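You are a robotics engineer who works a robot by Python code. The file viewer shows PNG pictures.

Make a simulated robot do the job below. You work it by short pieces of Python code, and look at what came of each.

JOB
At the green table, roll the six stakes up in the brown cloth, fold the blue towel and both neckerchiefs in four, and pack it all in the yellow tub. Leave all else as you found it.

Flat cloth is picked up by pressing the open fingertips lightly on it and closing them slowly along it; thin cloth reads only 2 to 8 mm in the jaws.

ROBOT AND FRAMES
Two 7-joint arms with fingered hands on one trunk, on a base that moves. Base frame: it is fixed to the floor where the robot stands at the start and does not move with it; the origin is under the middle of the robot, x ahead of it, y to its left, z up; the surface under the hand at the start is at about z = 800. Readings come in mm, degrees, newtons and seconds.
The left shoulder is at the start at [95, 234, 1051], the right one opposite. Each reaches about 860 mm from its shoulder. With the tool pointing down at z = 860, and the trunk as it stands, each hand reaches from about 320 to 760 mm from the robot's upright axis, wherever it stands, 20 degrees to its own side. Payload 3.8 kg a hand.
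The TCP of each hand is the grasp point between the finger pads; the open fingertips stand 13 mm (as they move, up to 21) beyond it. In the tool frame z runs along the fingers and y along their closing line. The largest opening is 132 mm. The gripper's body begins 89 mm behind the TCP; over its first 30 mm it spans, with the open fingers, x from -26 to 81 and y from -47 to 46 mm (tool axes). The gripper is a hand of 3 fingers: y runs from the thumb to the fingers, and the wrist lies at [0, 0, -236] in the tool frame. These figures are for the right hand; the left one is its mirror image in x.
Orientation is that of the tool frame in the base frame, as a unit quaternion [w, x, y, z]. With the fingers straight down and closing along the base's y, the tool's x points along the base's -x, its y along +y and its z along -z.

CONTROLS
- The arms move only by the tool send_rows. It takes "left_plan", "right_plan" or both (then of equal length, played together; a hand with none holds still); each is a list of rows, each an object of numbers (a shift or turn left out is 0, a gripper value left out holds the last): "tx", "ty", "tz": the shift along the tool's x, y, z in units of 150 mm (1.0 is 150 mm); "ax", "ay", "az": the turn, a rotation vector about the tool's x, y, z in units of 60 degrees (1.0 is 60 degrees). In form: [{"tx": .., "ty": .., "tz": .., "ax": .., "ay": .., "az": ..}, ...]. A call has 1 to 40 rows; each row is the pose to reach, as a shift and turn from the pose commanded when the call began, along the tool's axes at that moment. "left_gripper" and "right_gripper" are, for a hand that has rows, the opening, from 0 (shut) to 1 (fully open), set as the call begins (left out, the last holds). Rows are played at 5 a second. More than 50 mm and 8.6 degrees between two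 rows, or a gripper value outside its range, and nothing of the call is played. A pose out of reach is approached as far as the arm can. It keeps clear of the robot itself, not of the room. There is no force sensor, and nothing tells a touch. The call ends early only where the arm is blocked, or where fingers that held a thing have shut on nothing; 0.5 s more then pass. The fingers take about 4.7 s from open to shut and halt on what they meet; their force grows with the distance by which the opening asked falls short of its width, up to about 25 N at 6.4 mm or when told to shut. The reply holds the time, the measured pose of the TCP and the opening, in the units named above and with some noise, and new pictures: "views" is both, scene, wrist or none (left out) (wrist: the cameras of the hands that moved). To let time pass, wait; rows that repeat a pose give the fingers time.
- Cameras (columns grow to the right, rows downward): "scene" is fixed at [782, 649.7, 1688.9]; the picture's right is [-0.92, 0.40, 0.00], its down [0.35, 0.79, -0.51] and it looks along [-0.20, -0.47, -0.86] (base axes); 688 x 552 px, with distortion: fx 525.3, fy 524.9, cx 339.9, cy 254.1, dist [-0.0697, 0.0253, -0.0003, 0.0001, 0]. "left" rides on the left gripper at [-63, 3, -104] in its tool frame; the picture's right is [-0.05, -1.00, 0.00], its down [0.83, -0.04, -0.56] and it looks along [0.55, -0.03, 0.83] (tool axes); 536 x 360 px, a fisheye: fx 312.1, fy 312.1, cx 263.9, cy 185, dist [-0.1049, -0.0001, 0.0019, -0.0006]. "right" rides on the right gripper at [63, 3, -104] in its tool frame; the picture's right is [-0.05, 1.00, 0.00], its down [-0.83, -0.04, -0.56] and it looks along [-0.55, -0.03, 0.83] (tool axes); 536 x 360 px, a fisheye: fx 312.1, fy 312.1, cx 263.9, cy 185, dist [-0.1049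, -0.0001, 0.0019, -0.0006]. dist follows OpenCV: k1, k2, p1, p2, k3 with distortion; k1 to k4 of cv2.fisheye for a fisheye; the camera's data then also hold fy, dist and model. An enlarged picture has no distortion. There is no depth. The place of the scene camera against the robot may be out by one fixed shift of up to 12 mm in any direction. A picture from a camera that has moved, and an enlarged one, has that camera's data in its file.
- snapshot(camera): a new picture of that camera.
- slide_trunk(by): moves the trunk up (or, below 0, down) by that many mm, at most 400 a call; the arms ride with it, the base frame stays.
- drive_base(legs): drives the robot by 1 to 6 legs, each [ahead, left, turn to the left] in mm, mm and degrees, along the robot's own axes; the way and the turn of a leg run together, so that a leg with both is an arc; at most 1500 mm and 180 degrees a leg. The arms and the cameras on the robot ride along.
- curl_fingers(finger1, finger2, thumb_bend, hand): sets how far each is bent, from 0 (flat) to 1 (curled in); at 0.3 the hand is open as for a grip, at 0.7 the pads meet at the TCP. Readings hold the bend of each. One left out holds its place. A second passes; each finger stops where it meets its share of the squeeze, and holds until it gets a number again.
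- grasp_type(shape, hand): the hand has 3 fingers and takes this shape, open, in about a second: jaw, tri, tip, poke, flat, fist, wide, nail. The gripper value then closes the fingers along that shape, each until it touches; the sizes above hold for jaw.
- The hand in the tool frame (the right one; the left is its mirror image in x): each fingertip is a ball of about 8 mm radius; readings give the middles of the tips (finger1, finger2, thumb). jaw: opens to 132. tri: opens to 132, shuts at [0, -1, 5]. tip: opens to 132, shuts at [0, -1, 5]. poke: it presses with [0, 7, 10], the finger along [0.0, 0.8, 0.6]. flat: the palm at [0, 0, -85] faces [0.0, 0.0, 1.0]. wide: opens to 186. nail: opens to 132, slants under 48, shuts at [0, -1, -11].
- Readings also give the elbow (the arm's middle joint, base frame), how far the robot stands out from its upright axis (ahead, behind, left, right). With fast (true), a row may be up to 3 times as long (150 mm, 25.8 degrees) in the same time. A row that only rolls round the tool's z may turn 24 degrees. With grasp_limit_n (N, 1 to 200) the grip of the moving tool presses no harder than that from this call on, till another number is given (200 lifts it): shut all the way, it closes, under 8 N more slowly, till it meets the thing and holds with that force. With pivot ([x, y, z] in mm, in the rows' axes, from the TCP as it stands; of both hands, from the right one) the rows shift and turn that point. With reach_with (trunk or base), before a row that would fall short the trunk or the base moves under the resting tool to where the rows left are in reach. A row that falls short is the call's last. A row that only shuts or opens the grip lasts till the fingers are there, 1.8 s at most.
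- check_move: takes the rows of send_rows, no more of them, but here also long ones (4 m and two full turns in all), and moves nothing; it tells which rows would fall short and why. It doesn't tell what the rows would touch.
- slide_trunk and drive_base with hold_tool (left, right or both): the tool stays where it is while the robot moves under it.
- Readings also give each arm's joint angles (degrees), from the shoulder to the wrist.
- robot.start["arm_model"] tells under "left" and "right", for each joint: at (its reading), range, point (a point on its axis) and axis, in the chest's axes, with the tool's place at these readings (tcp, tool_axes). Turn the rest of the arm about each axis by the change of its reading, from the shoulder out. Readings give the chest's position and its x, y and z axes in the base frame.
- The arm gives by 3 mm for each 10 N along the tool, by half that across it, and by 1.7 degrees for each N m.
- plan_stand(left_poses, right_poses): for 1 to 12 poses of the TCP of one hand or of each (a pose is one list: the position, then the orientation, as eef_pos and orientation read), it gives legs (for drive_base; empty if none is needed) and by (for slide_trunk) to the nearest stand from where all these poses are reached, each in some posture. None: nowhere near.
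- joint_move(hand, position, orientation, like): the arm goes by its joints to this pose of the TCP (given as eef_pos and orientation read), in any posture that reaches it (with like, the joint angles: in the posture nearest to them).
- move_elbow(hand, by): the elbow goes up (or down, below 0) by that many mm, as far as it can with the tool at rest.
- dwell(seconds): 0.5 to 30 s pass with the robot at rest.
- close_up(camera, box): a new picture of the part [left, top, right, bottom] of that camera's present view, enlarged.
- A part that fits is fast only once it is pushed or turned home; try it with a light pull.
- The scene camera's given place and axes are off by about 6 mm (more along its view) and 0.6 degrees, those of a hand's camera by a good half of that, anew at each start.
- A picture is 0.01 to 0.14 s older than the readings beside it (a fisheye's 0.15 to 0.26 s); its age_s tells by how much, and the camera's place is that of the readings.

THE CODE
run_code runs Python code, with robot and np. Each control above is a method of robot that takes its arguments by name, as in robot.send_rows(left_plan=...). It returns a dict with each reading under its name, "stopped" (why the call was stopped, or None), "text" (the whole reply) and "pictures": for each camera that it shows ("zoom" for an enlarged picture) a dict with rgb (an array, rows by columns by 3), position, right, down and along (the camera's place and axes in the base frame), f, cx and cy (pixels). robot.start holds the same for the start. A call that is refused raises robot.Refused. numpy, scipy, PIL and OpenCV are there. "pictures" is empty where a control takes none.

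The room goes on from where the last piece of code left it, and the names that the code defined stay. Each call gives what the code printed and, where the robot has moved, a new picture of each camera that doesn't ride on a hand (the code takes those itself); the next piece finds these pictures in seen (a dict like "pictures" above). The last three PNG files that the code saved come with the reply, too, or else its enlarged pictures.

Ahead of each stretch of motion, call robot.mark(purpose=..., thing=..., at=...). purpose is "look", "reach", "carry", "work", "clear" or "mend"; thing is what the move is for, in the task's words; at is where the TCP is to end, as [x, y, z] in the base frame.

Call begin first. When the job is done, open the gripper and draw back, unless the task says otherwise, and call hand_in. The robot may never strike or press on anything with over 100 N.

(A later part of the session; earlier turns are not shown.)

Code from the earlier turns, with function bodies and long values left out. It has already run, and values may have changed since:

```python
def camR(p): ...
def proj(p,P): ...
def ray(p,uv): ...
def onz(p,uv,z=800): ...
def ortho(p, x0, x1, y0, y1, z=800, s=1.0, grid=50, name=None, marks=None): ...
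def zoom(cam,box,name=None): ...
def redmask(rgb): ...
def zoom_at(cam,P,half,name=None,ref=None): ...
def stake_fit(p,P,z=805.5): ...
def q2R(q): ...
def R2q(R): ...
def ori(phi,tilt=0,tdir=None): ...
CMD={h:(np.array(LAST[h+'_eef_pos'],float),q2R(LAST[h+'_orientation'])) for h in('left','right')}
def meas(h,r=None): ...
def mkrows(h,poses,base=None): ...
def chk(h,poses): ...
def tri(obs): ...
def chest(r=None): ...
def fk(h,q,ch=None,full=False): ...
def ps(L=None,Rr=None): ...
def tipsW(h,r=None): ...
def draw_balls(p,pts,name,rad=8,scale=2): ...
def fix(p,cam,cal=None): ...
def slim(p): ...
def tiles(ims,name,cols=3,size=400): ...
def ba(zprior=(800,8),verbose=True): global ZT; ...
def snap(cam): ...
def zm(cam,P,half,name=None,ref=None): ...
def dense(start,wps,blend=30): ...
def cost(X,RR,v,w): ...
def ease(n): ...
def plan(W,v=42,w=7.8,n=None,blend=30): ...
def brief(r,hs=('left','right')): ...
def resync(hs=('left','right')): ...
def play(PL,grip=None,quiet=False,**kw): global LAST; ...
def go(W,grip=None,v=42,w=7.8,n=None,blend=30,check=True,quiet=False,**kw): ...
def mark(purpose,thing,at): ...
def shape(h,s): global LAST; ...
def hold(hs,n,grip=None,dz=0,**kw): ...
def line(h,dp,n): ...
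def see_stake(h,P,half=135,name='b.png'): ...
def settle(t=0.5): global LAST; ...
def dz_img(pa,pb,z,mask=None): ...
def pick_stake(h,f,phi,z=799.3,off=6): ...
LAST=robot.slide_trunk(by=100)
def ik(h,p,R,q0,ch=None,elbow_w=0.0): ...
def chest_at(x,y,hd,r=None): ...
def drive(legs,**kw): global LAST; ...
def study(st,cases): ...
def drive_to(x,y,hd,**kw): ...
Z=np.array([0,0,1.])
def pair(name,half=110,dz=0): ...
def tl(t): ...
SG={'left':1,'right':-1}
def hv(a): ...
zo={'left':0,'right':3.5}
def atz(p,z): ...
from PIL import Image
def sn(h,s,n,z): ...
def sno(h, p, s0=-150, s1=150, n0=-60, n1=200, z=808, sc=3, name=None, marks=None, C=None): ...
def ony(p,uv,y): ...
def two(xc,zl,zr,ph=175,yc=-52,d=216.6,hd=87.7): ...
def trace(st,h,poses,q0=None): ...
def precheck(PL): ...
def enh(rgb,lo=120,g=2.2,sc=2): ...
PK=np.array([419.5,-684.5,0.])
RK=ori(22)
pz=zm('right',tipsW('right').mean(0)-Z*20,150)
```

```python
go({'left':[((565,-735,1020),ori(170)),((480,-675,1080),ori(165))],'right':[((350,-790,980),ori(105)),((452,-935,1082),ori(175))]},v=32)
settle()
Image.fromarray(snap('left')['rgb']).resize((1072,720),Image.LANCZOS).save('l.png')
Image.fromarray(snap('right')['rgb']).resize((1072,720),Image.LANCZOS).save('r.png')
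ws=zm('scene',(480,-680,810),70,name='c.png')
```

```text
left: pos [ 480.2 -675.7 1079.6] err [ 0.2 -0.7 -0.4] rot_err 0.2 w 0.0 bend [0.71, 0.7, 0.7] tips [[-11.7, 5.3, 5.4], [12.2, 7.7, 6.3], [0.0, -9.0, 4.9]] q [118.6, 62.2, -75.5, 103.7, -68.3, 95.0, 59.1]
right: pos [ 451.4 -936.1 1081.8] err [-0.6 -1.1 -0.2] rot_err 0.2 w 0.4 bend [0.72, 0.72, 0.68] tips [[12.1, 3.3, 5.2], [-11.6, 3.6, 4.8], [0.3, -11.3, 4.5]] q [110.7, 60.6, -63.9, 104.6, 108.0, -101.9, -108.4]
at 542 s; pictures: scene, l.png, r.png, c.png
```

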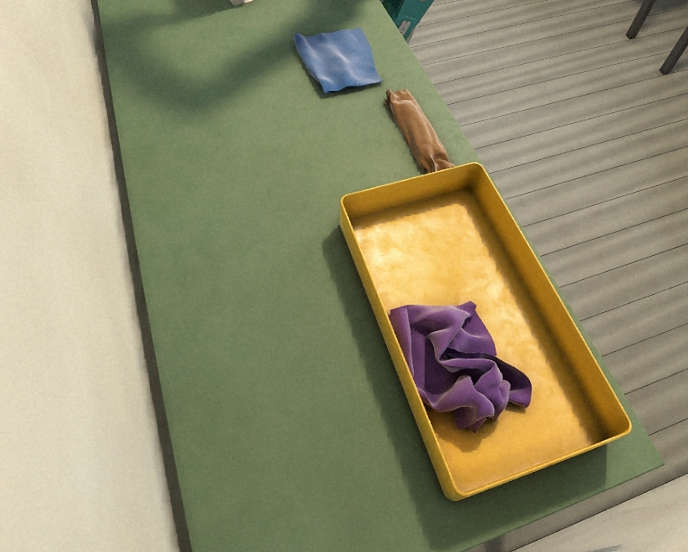

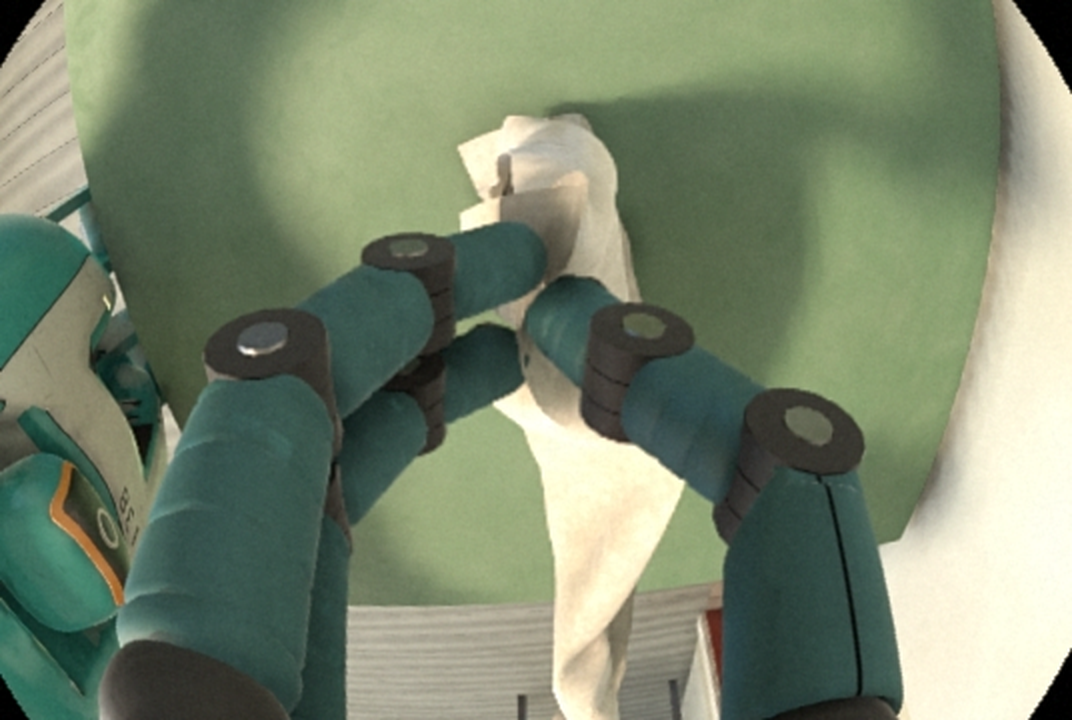

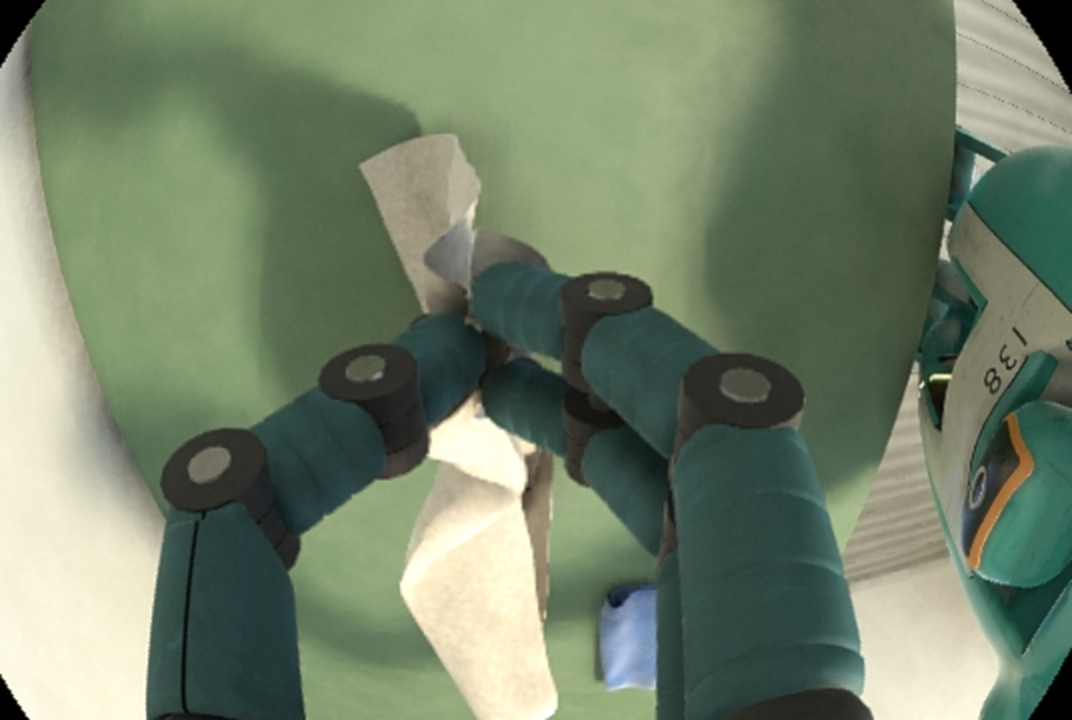

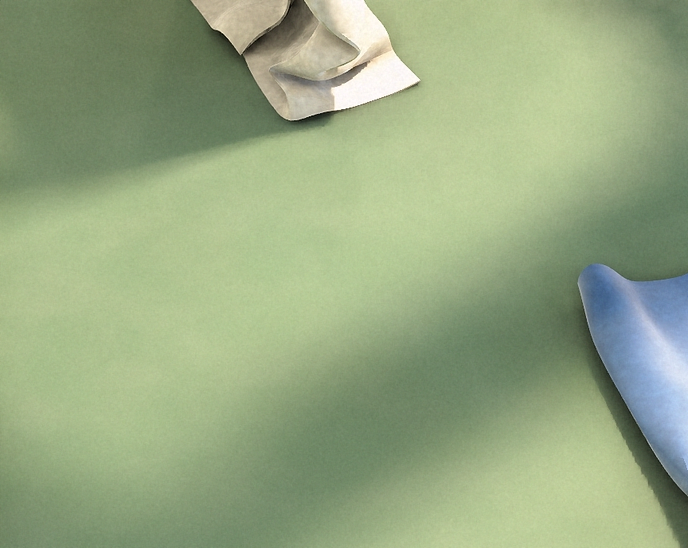

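```python
Ut=hv(-5.4); Vt=hv(84.6); CB=np.array([25.7,-763.8,0.])
def twoW(u,z,d,v=0,tilt=0,phl=160,phr=174.6):
    c=CB+Ut*u+Vt*v
    return {'left':(atz(c+Vt*d/2,z),ori(phl,tilt,-5.4)),'right':(atz(c-Vt*d/2+Ut*4,z+3),ori(phr,tilt,-5.4))}
s=twoW(450,1190,292,tilt=12)
go({h:[s[h]] for h in SG},v=26)
settle()
Image.fromarray(snap('left')['rgb']).resize((1072,720),Image.LANCZOS).save('l.png')
Image.fromarray(snap('right')['rgb']).resize((1072,720),Image.LANCZOS).save('r.png')
ws=zm('scene',(480,-680,810),70,name='c.png')
```

```text
left: pos [ 487.3 -661.6 1190.4] err [-0.1 -0.8  0.4] rot_err 0.3 w 0.0 bend [0.71, 0.7, 0.7] tips [[-11.7, 5.3, 5.4], [12.2, 7.7, 6.3], [0.0, -9.0, 4.9]] q [127.5, 65.7, -70.4, 101.5, -69.5, 101.3, 52.7]
right: pos [ 463.3 -952.7 1192.4] err [-0.6 -0.8 -0.6] rot_err 0.2 w 0.2 bend [0.72, 0.72, 0.68] tips [[11.9, 3.6, 5.1], [-11.6, 3.6, 4.8], [-0.6, -10.9, 2.1]] q [125.1, 65.1, -66.8, 100.9, 108.9, -103.7, -112.1]
at 545 s; pictures: scene, l.png, r.png, c.png
```

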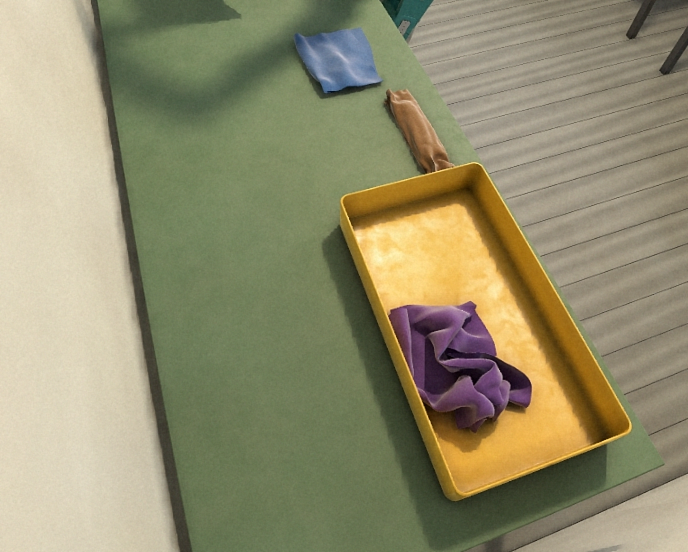

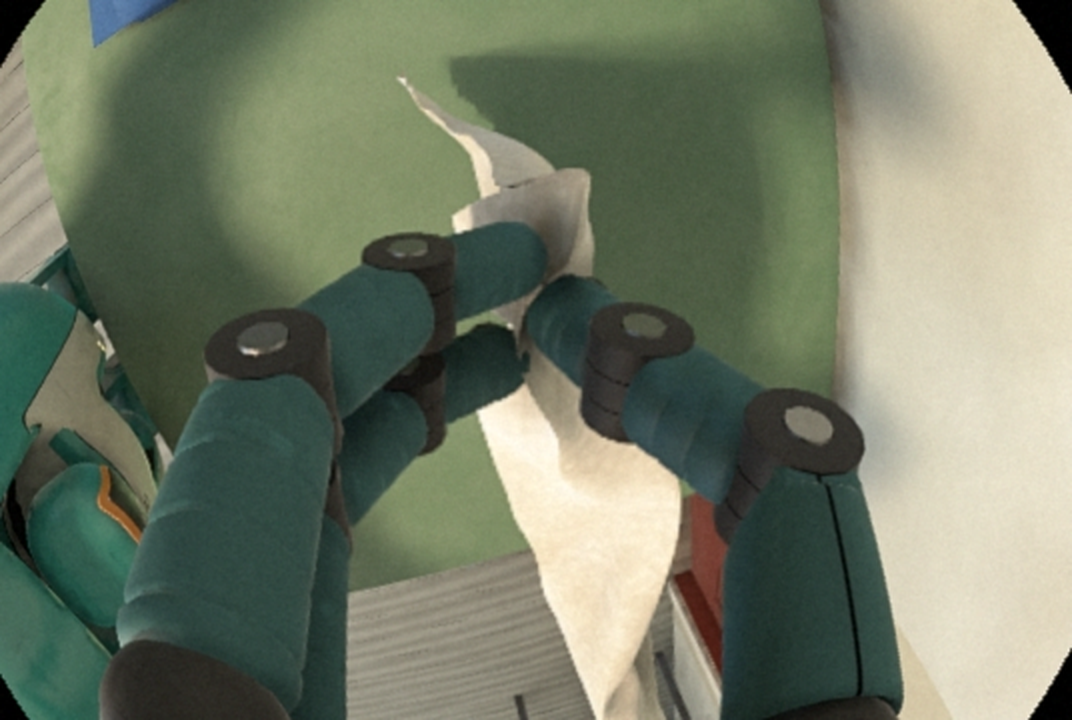

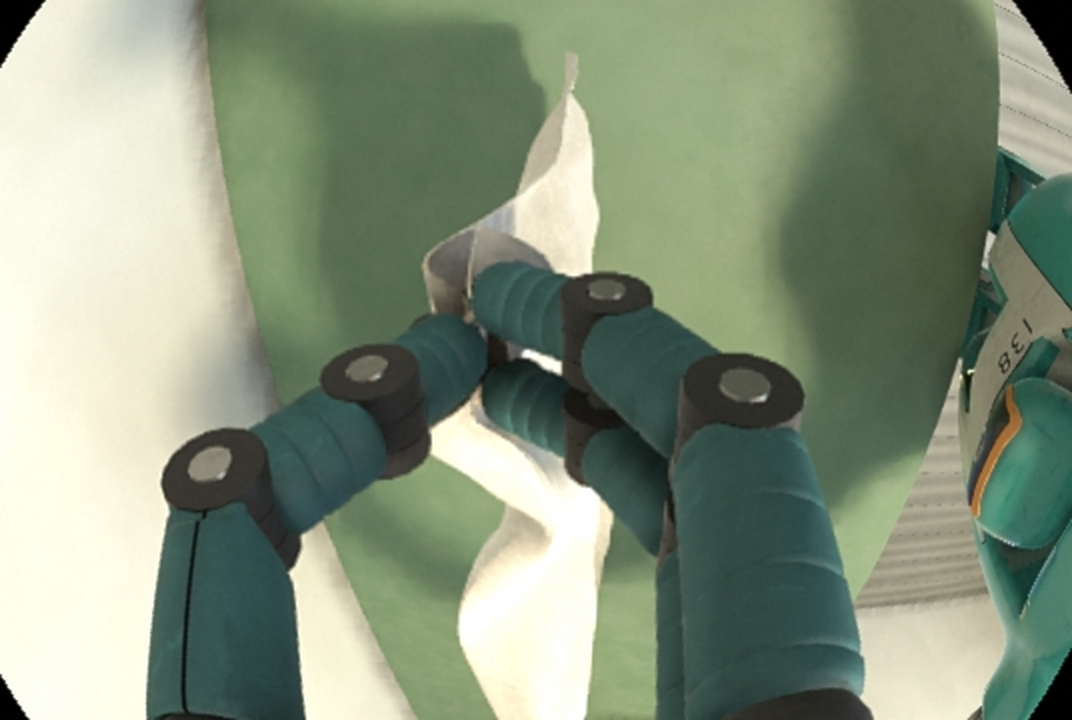

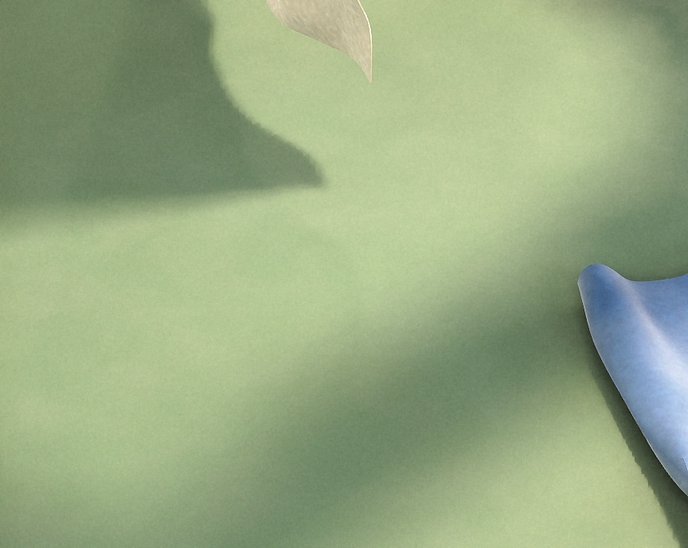

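```python
pl_=snap('left'); pr=snap('right')
X,res=tri([(ws,(371,83)),(pl_,(401/2,78/2))]); print('bottom left',X,res)
for z in (845,860,875): print(z,onz(pr,np.array([[571/2,54/2]]),z))
s=twoW(450,1190,312,tilt=12)
go({h:[s[h]] for h in SG},v=5)
settle()
Image.fromarray(snap('left')['rgb']).resize((1072,720),Image.LANCZOS).save('l.png')
Image.fromarray(snap('right')['rgb']).resize((1072,720),Image.LANCZOS).save('r.png')
brief(LAST,['left','right'])
```

```text
bottom left [ 477.5 -627.2  856.8] [0.09605681476361536, 0.09605681476377476]
845 [[ 494.5 -994.   845. ]]
860 [[ 492.3 -994.7  860. ]]
875 [[ 490.  -995.4  875. ]]
left: pos [ 488.4 -652.6 1190.4] err [ 0.  -1.8  0.4] rot_err 0.2 w 0.0 bend [0.71, 0.7, 0.7] tips [[-11.7, 5.3, 5.4], [12.2, 7.7, 6.3], [0.0, -9.0, 4.9]] q [127.1, 67.0, -70.1, 102.0, -69.5, 101.5, 51.7]
right: pos [ 462.2 -962.4 1192.6] err [-0.8 -0.6 -0.4] rot_err 0.3 w 0.2 bend [0.72, 0.72, 0.68] tips [[11.9, 3.6, 5.1], [-11.3, 2.4, 4.2], [-0.6, -10.9, 2.1]] q [124.6, 66.5, -66.4, 101.4, 108.9, -104.0, -113.1]
left: pos [ 488.4 -652.5 1190.3] err [ 0.  -1.7  0.3] rot_err 0.2 w 0.0 bend [0.71, 0.7, 0.7] tips [[-11.7, 5.3, 5.4], [12.2, 7.7, 6.3], [0.0, -9.0, 4.9]] q [127.1, 67.0, -70.1, 102.0, -69.5, 101.5, 51.7]
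right: pos [ 462.3 -962.5 1192.5] err [-0.7 -0.7 -0.5] rot_err 0.3 w 0.2 bend [0.72, 0.72, 0.68] tips [[11.9, 3.6, 5.1], [-11.3, 2.4, 4.2], [-0.6, -10.9, 2.1]] q [124.6, 66.5, -66.4, 101.4, 108.9, -104.0, -113.1]
at 551 s; pictures: scene, l.png, r.png
```

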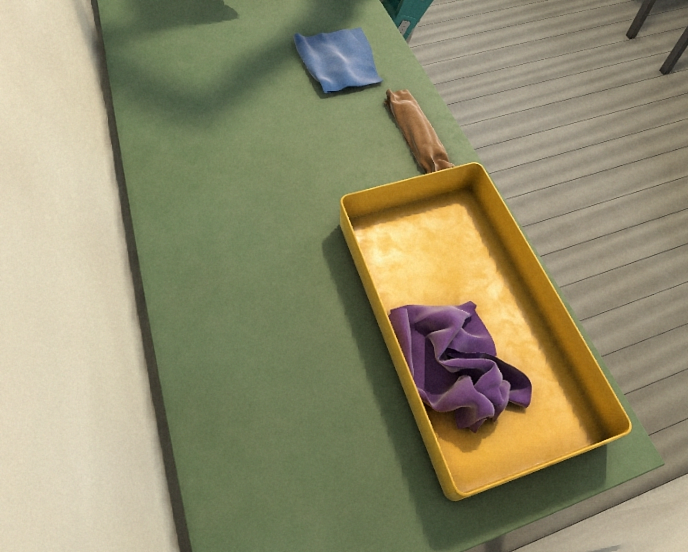

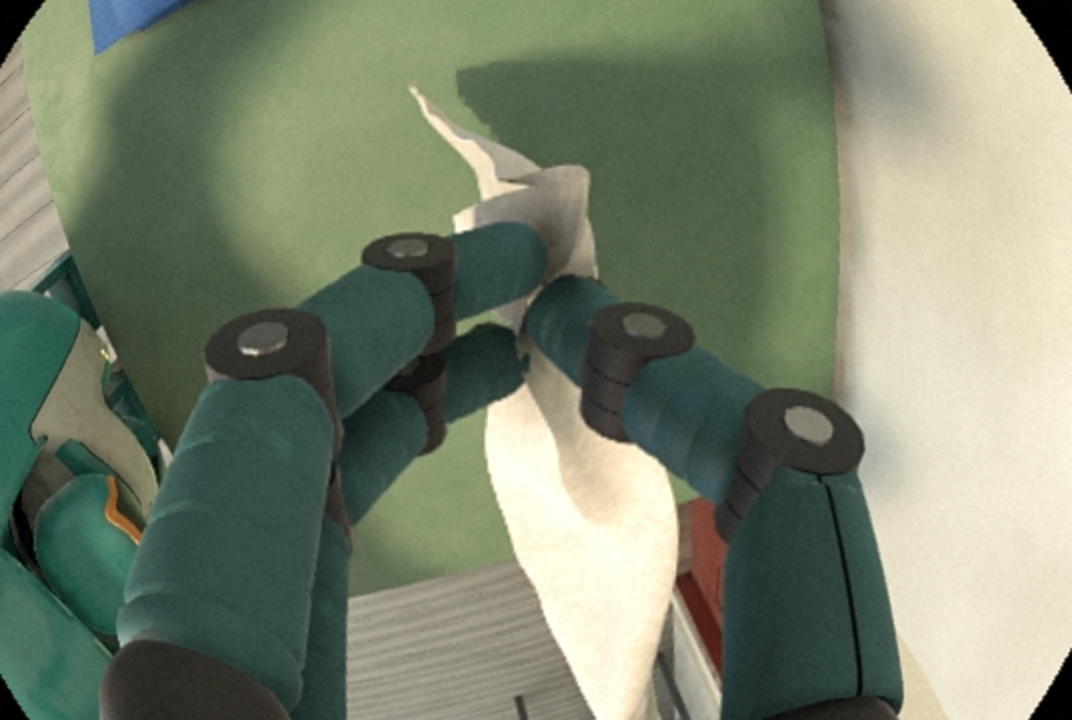

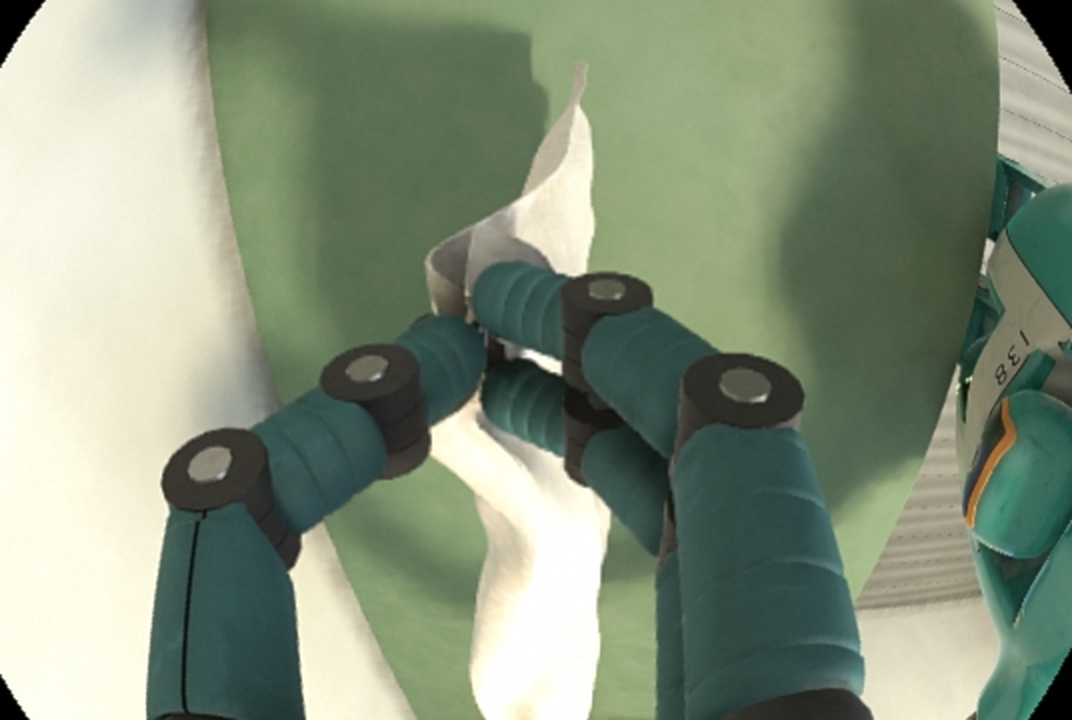

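```python
st=LAST['robot x, y, heading']
seq=[twoW(390,1172,318,tilt=10),twoW(335,1152,320,tilt=5),twoW(365,1120,321,tilt=5),twoW(440,1050,321,tilt=5),twoW(520,975,321,tilt=5),twoW(450,900,321),twoW(360,825,321)]
for h in SG:
    for t in trace(st,h,[s[h] for s in seq]): print(h,t)
print(precheck(plan({h:[s[h] for s in seq] for h in SG})))
```

```text
left (0, [127, 72, -69, 115, -64, 100, 60], [323, -358, 1324])
left (0, [127, 75, -68, 123, -57, 98, 66], [313, -345, 1322])
left (0, [123, 74, -71, 122, -63, 95, 63], [325, -347, 1307])
left (0, [114, 69, -77, 113, -75, 89, 55], [355, -363, 1271])
left (0, [107, 60, -82, 97, -83, 83, 45], [385, -395, 1230])
left (0, [100, 62, -85, 110, -87, 77, 54], [380, -375, 1200])
left (0, [91, 63, -89, 127, -102, 72, 70], [372, -357, 1160])
right (0, [124, 72, -65, 114, 115, -102, -105], [251, -1217, 1316])
right (0, [124, 74, -64, 122, 122, -101, -99], [239, -1229, 1315])
right (0, [120, 73, -67, 121, 116, -98, -102], [250, -1229, 1298])
right (0, [112, 68, -73, 112, 104, -92, -110], [280, -1220, 1262])
right (0, [105, 60, -78, 97, 96, -85, -120], [314, -1195, 1221])
right (0, [98, 62, -81, 109, 93, -80, -112], [303, -1214, 1190])
right (0, [89, 64, -85, 126, 78, -74, -96], [289, -1232, 1151])
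True
at 554 s; pictures: scene
```

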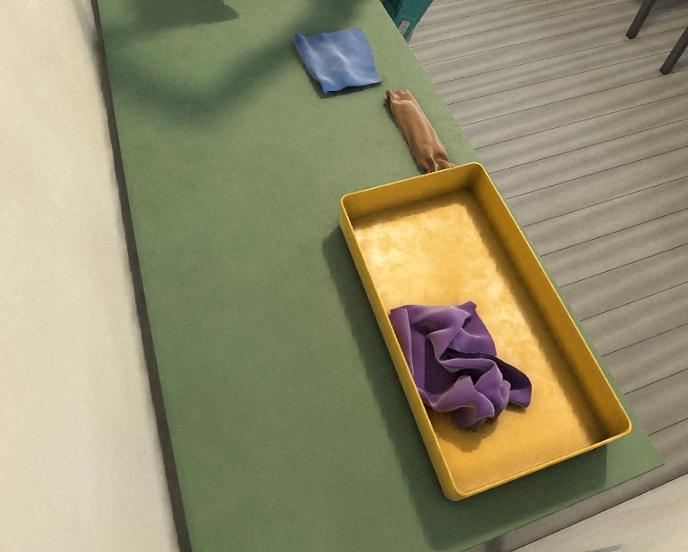

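```python
mark('work','fold the white neckerchief',twoW(365,822,321)['right'][0])
seq=[twoW(385,1184,317,tilt=9),twoW(322,1168,320,tilt=5),twoW(345,1145,321,tilt=4),twoW(405,1090,321,tilt=3),twoW(480,1012,321,tilt=2),twoW(545,942,321,tilt=0)]
go({h:[s[h] for s in seq] for h in SG},v=27,blend=20)
settle()
ortho(snap('left'),250,650,-1060,-560,z=802,s=2,grid=50,name='l.png')
ortho(snap('right'),250,650,-1060,-560,z=805,s=2,grid=50,name='r.png')
ws=zm('scene',(480,-640,810),70); _=ortho(ws,250,650,-800,-560,z=802,s=2,grid=50,name='c.png')
```

```text
left: pos [ 583.5 -655.7  942.7] err [ 0.1 -0.4  0.7] rot_err 0.2 w 0.0 bend [0.71, 0.7, 0.7] tips [[-11.7, 5.3, 5.4], [12.2, 7.7, 6.3], [0.0, -9.0, 4.9]] q [104.7, 54.5, -81.6, 85.5, -81.5, 84.5, 38.1]
right: pos [ 556.6 -976.1  945. ] err [-0.6 -0.8  0. ] rot_err 0.2 w 0.2 bend [0.72, 0.72, 0.68] tips [[11.9, 3.6, 5.1], [-11.3, 2.4, 4.2], [-0.6, -10.9, 2.1]] q [103.4, 54.6, -79.4, 85.0, 97.6, -85.9, -127.4]
at 559 s; pictures: scene, l.png, r.png, c.png
```

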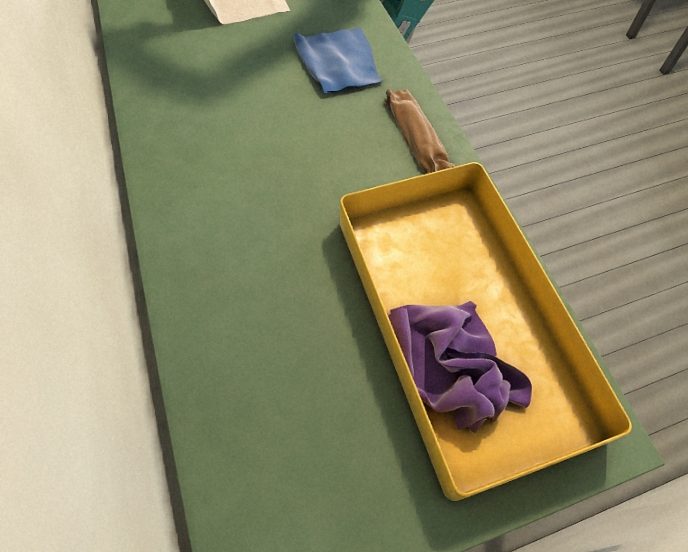

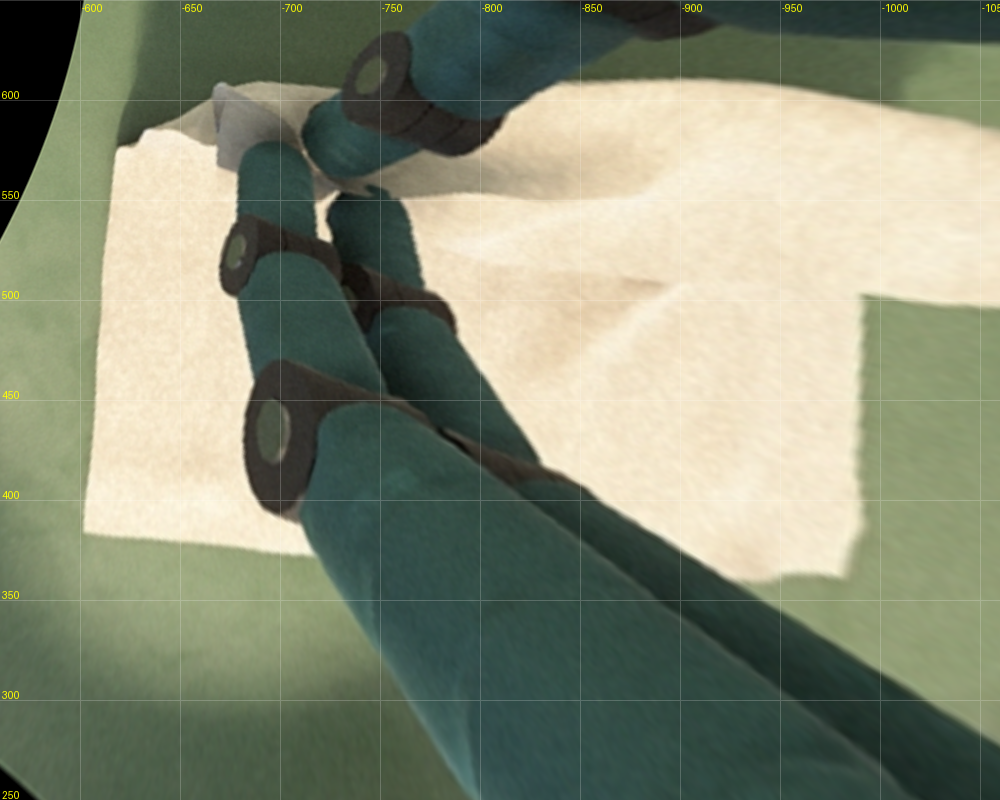

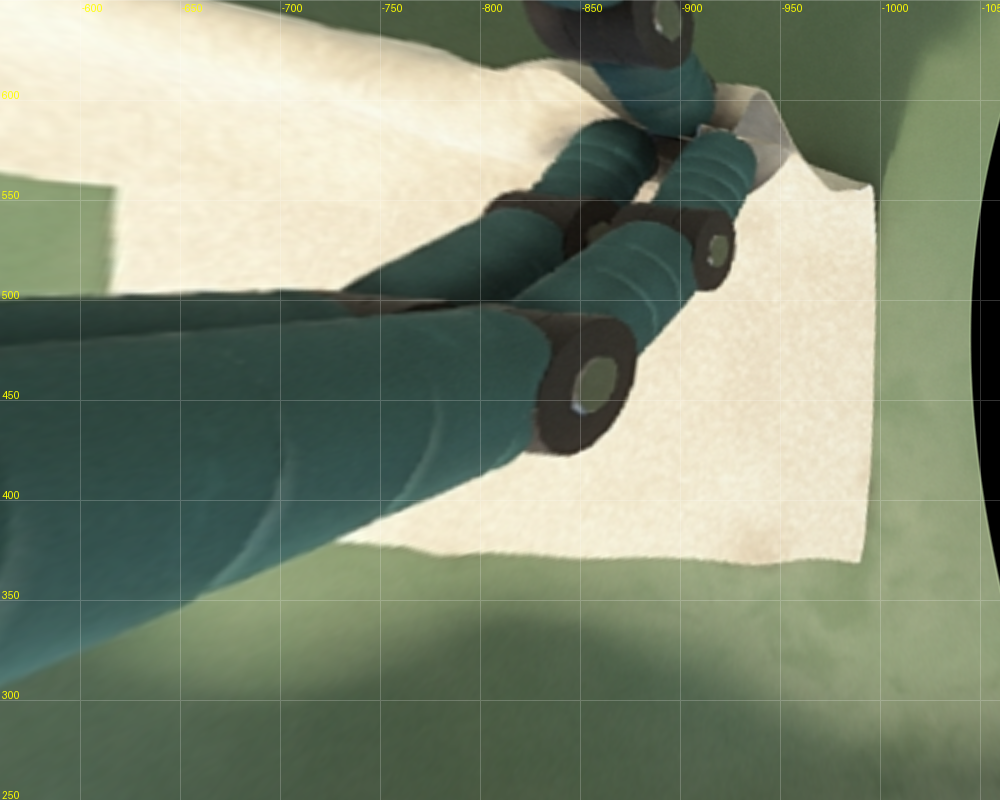

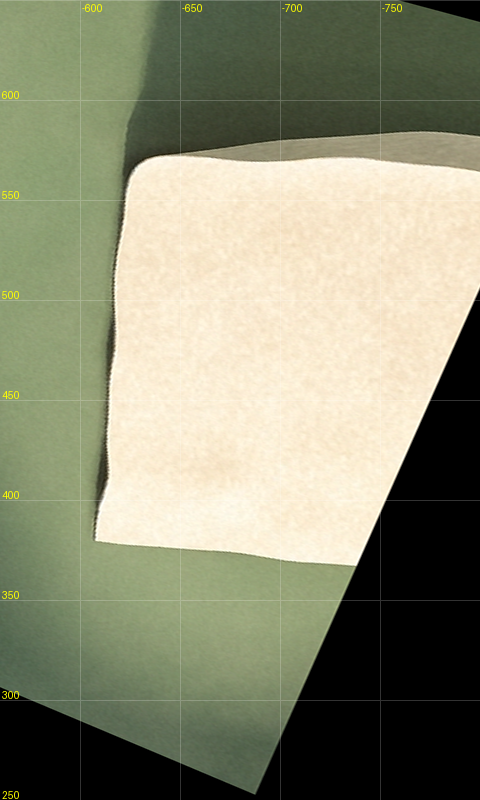

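```python
L=[((520,-646,925),ori(154)),((458,-639,877),ori(147)),((428,-636,838),ori(143)),((421,-635,822),ori(142))]
Rr=[((500,-977,926),ori(176)),((446,-977,879),ori(177)),((421,-976,841),ori(178)),((415,-976,825),ori(178))]
go({'left':L,'right':Rr},v=20,blend=14)
settle(); pair('p.png',half=150)
ortho(snap('left'),300,620,-800,-560,z=804,s=2.5,grid=20,name='l.png')
_=ortho(snap('right'),300,620,-1040,-800,z=807,s=2.5,grid=20,name='r.png')
```

```text
left: pos [ 420.2 -636.2  822.3] err [-0.8 -1.2  0.3] rot_err 0.1 w 0.0 bend [0.71, 0.71, 0.7] tips [[-12.1, 3.7, 6.3], [12.3, 4.8, 5.0], [0.1, -7.9, 4.3]] q [93.2, 63.7, -89.8, 123.4, -99.8, 70.8, 48.6]
right: pos [ 413.9 -976.2  824.6] err [-1.1 -0.2 -0.4] rot_err 0.3 w 0.0 bend [0.74, 0.72, 0.69] tips [[12.1, -1.3, 2.1], [-11.3, 2.4, 4.2], [0.0, -8.4, 3.7]] q [90.8, 64.4, -85.9, 118.6, 82.0, -72.6, -107.7]
at 563 s; pictures: scene, p.png, l.png, r.png
```

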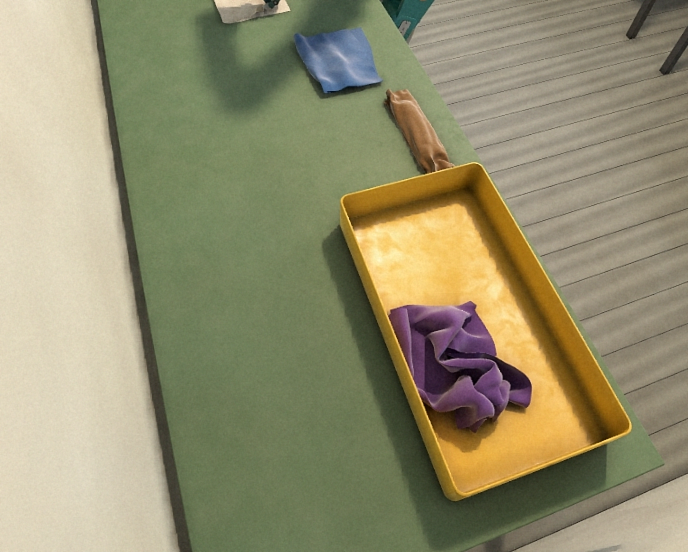

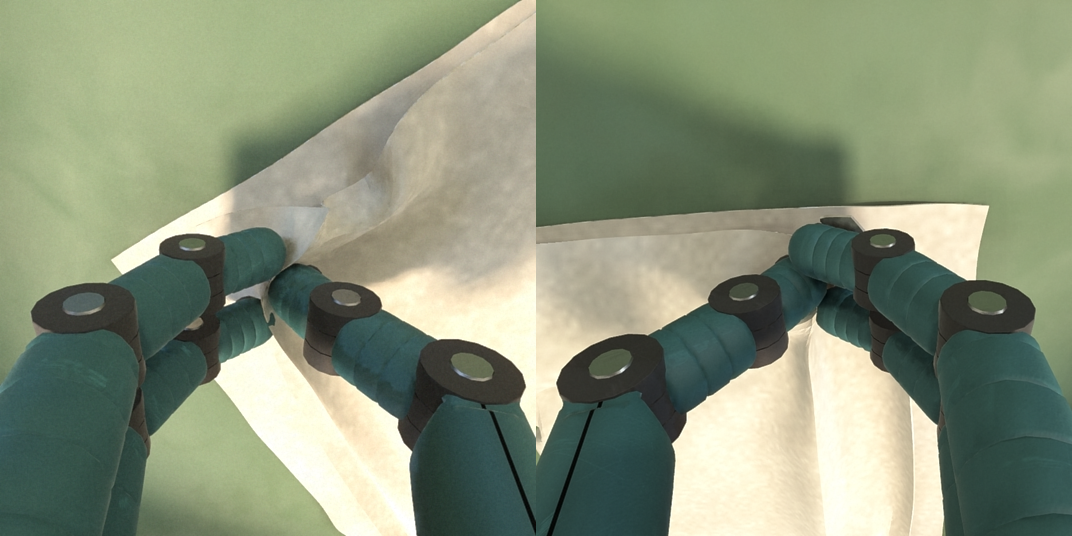

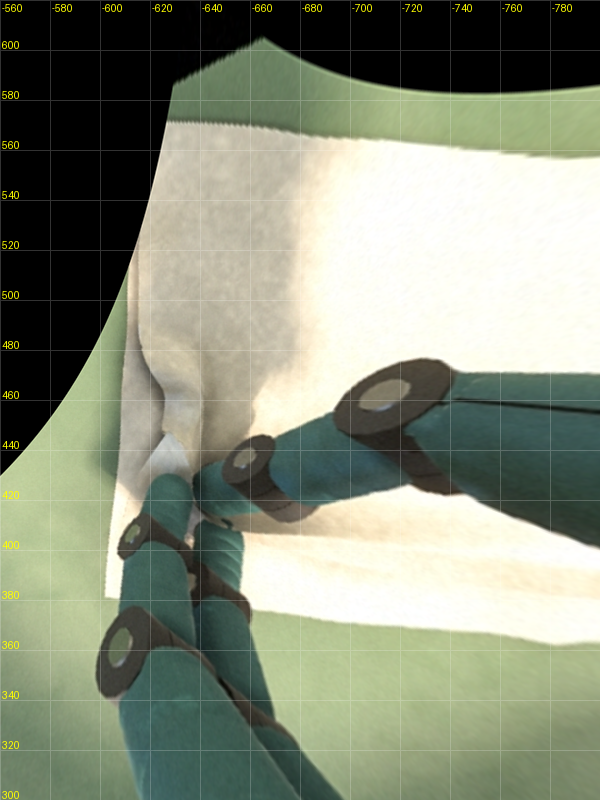

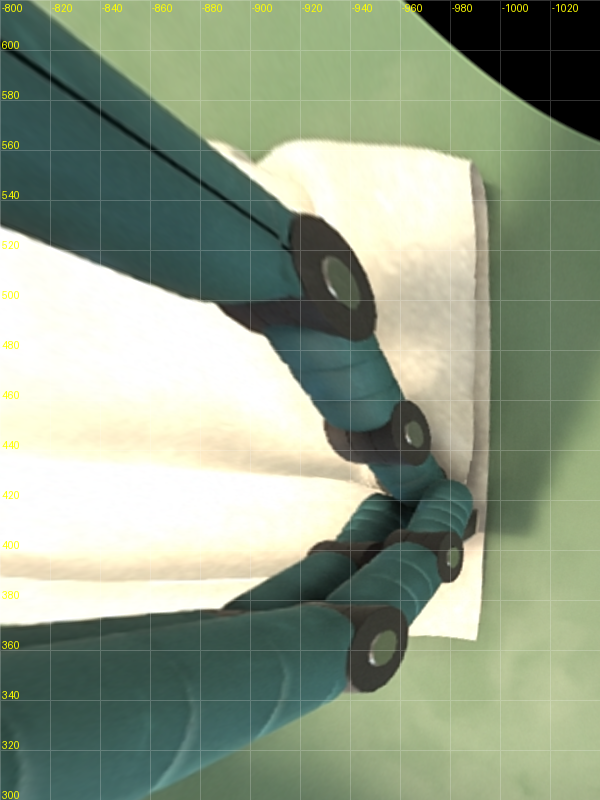

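```python
play({'left':line('left',[-11,-0.5,-1],3),'right':line('right',[-10,1.5,-1],3)},quiet=True)
mark('reach','white neckerchief',(385,-800,815))
W={}
for h,d in (('left',hv(142)),('right',hv(178))):
    p,R=CMD[h]
    W[h]=[(p+d*2+Z*0.5,R),(p+d*6+Z*3,R),(p+d*10+Z*9,R),(p+d*12+Z*22,R),(p+d*12+Z*42,R)]
play(W,grip={'left':42,'right':42},quiet=True)
go({'left':[((450,-660,925),ori(130)),((548,-790,940),ori(87))],'right':[((375,-930,925),ori(150)),((375,-802,940),ori(87))]})
settle()
ortho(snap('left'),300,620,-1040,-560,z=804,s=2,grid=20,name='l.png')
ortho(snap('right'),300,620,-1040,-560,z=807,s=2,grid=20,name='r.png')
ws=zm('scene',(480,-640,810),60,name='c.png')
```

```text
left: pos [ 548.5 -790.9  940.5] err [ 0.5 -0.9  0.5] rot_err 0.2 w 42.7 bend [0.57, 0.57, 0.57] tips [[-12.2, 29.6, 5.1], [12.1, 29.1, 4.9], [0.0, -29.7, 4.4]] q [108.3, 36.5, -80.2, 79.7, -82.7, 86.0, -21.8]
right: pos [ 374.2 -802.4  939.9] err [-0.8 -0.4 -0.1] rot_err 0.3 w 41.9 bend [0.57, 0.58, 0.57] tips [[12.3, 29.0, 4.8], [-12.3, 28.7, 5.5], [-0.2, -30.2, 4.1]] q [110.1, 41.2, -79.8, 117.3, 96.7, -82.5, 6.8]
at 569 s; pictures: scene, l.png, r.png, c.png
```

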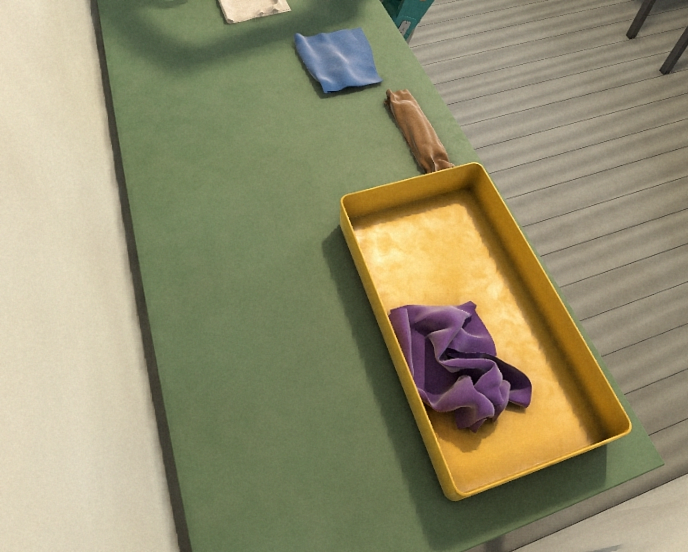

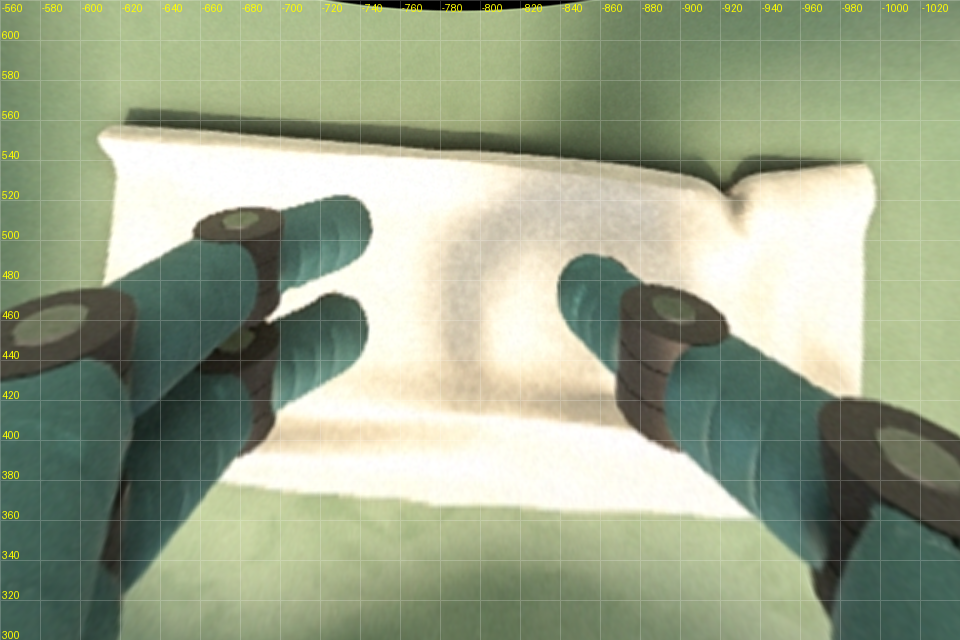

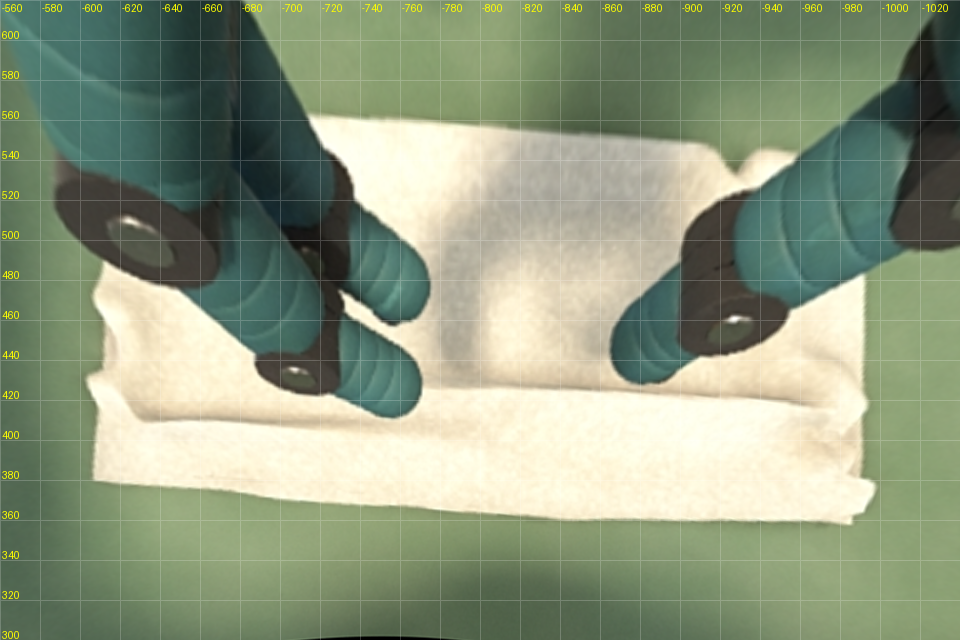

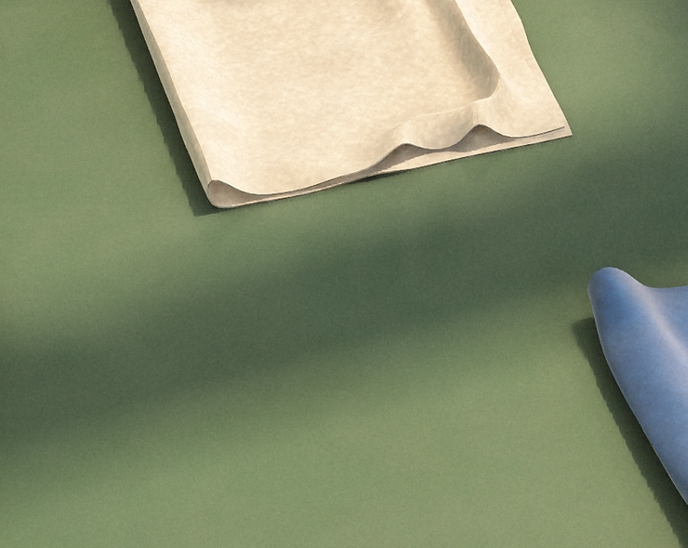

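```python
RW=ori(87)
PT={'left':np.array([526,-804,0.]),'right':np.array([384,-798,0.])}
go({'left':[(atz(PT['left'],860),RW),(atz(PT['left'],824),RW)],'right':[(atz(PT['right'],860),RW),(atz(PT['right'],826),RW)]},v=34,quiet=True)
r=play({'left':[(atz(PT['left'],z),RW) for z in (818,813.5,811.0)],'right':[(atz(PT['right'],z),RW) for z in (820,815.5,813.2)]})
hold(['left','right'],9,{'left':0,'right':0},grasp_limit_n=14)
settle(); pair('p.png',half=110)
```

```text
left: pos [ 525.8 -804.8  813. ] err [-0.2 -0.8  2. ] rot_err 0.2 w 42.8 bend [0.57, 0.57, 0.57] tips [[-12.2, 29.6, 5.1], [12.1, 29.1, 4.9], [0.0, -29.7, 4.4]] q [98.3, 30.6, -85.9, 79.7, -92.0, 75.5, -17.5]
right: pos [ 383.3 -797.8  816.6] err [-0.7  0.2  3.4] rot_err 0.3 w 42.8 bend [0.58, 0.58, 0.57] tips [[12.0, 28.6, 4.5], [-11.9, 27.6, 4.9], [0.5, -31.6, 4.3]] q [99.3, 34.9, -89.6, 111.6, 81.2, -74.3, 6.5]
left: pos [ 526.  -805.   813.5] err [ 0.  -1.   2.5] rot_err 0.2 w 1.4 bend [0.69, 0.7, 0.69] tips [[-12.2, 8.6, 5.3], [12.3, 7.0, 5.4], [0.1, -11.0, 3.9]] q [98.4, 30.6, -85.9, 79.8, -92.0, 75.5, -17.4]
right: pos [ 383.6 -797.7  815.5] err [-0.4  0.3  2.3] rot_err 0.3 w 4.9 bend [0.74, 0.73, 0.64] tips [[11.3, -2.2, 3.7], [-12.7, 0.9, 2.8], [0.2, -14.8, 1.8]] q [99.4, 34.8, -89.8, 111.4, 81.1, -74.4, 6.5]
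at 578 s; pictures: scene, p.png
```

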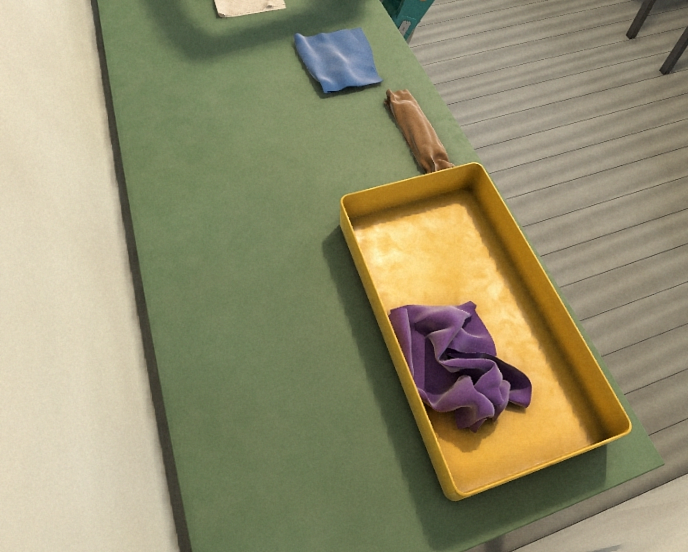

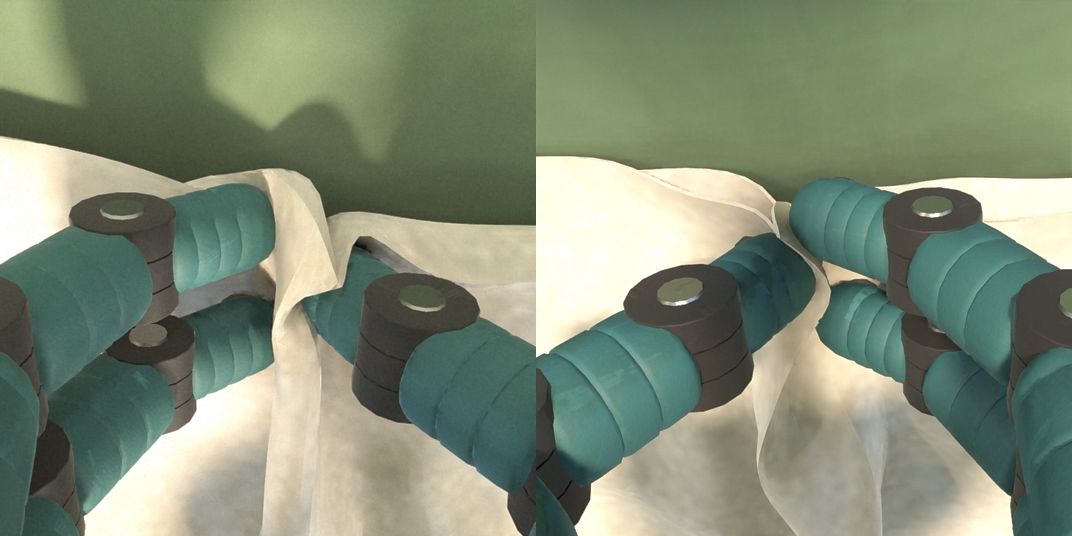

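```python
mark('work','fold the white neckerchief',(470,-380,822))
Ut=hv(-3); Vt=hv(87)
B={h:PT[h]+Ut*SG[h]*1.0 for h in SG}
go({h:[(atz(B[h],850+zo[h]),RW),(atz(B[h]+Ut*15,950+zo[h]),RW),(atz(B[h]+Ut*25,1025+zo[h]),RW)] for h in SG},v=30)
settle(); pair('p.png',half=170,dz=-110)
```

```text
left: pos [ 552.  -806.3 1025.4] err [ 0.  -0.9  0.4] rot_err 0.4 w 1.4 bend [0.7, 0.71, 0.69] tips [[-12.2, 8.6, 5.3], [11.5, 6.1, 4.4], [0.2, -10.0, 3.6]] q [115.9, 34.7, -76.9, 72.9, -77.5, 93.7, -24.0]
right: pos [ 406.9 -799.4 1028.8] err [-1.1 -0.1  0.3] rot_err 0.4 w 4.0 bend [0.74, 0.74, 0.65] tips [[11.3, -2.2, 3.7], [-12.0, -1.8, 3.6], [-0.2, -14.1, 1.8]] q [117.7, 42.7, -74.3, 107.5, 107.2, -89.6, -1.7]
at 581 s; pictures: scene, p.png
```

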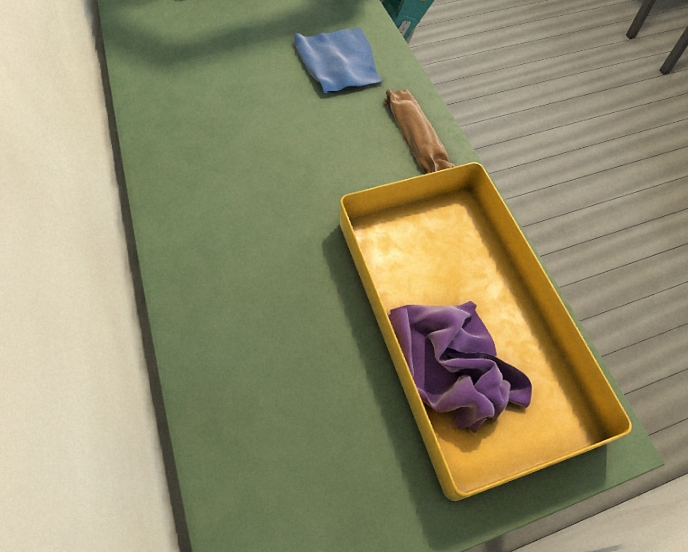

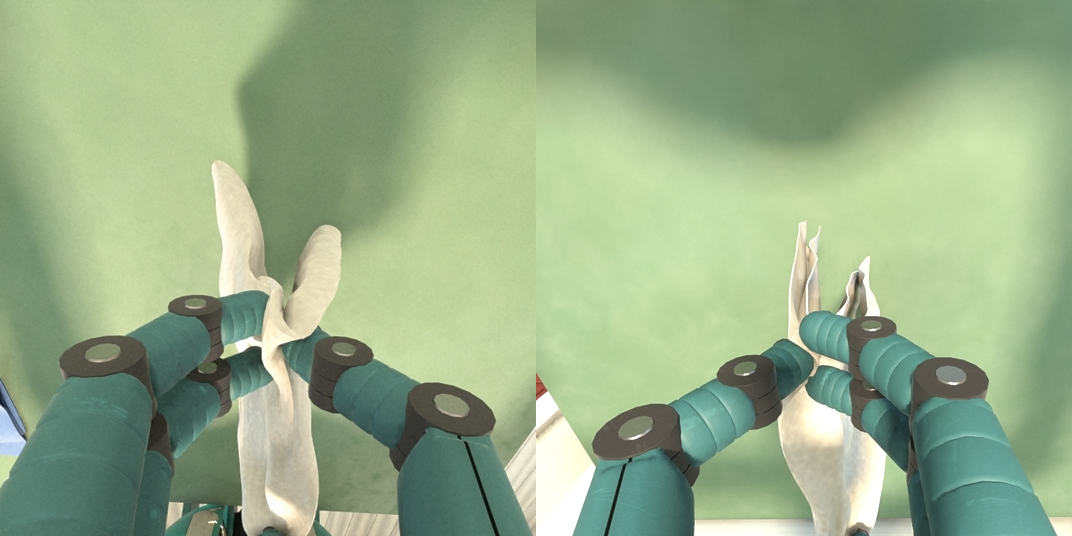

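```python
pa=zm('left',(560,-800,850),70,name='l.png'); pb=zm('right',(390,-800,850),70,name='r.png')
for nm,p in (('left',pa),('right',pb)):
    ortho(p,330,650,-880,-720,z=838,s=3,grid=10,name=nm[0]+'o.png')
W=Image.new('RGB',(960,960)); W.paste(Image.open('lo.png'),(0,0)); W.paste(Image.open('ro.png'),(480,0)); W.save('o.png')
```

```text
at 582 s; pictures: lo.png, ro.png, o.png
```

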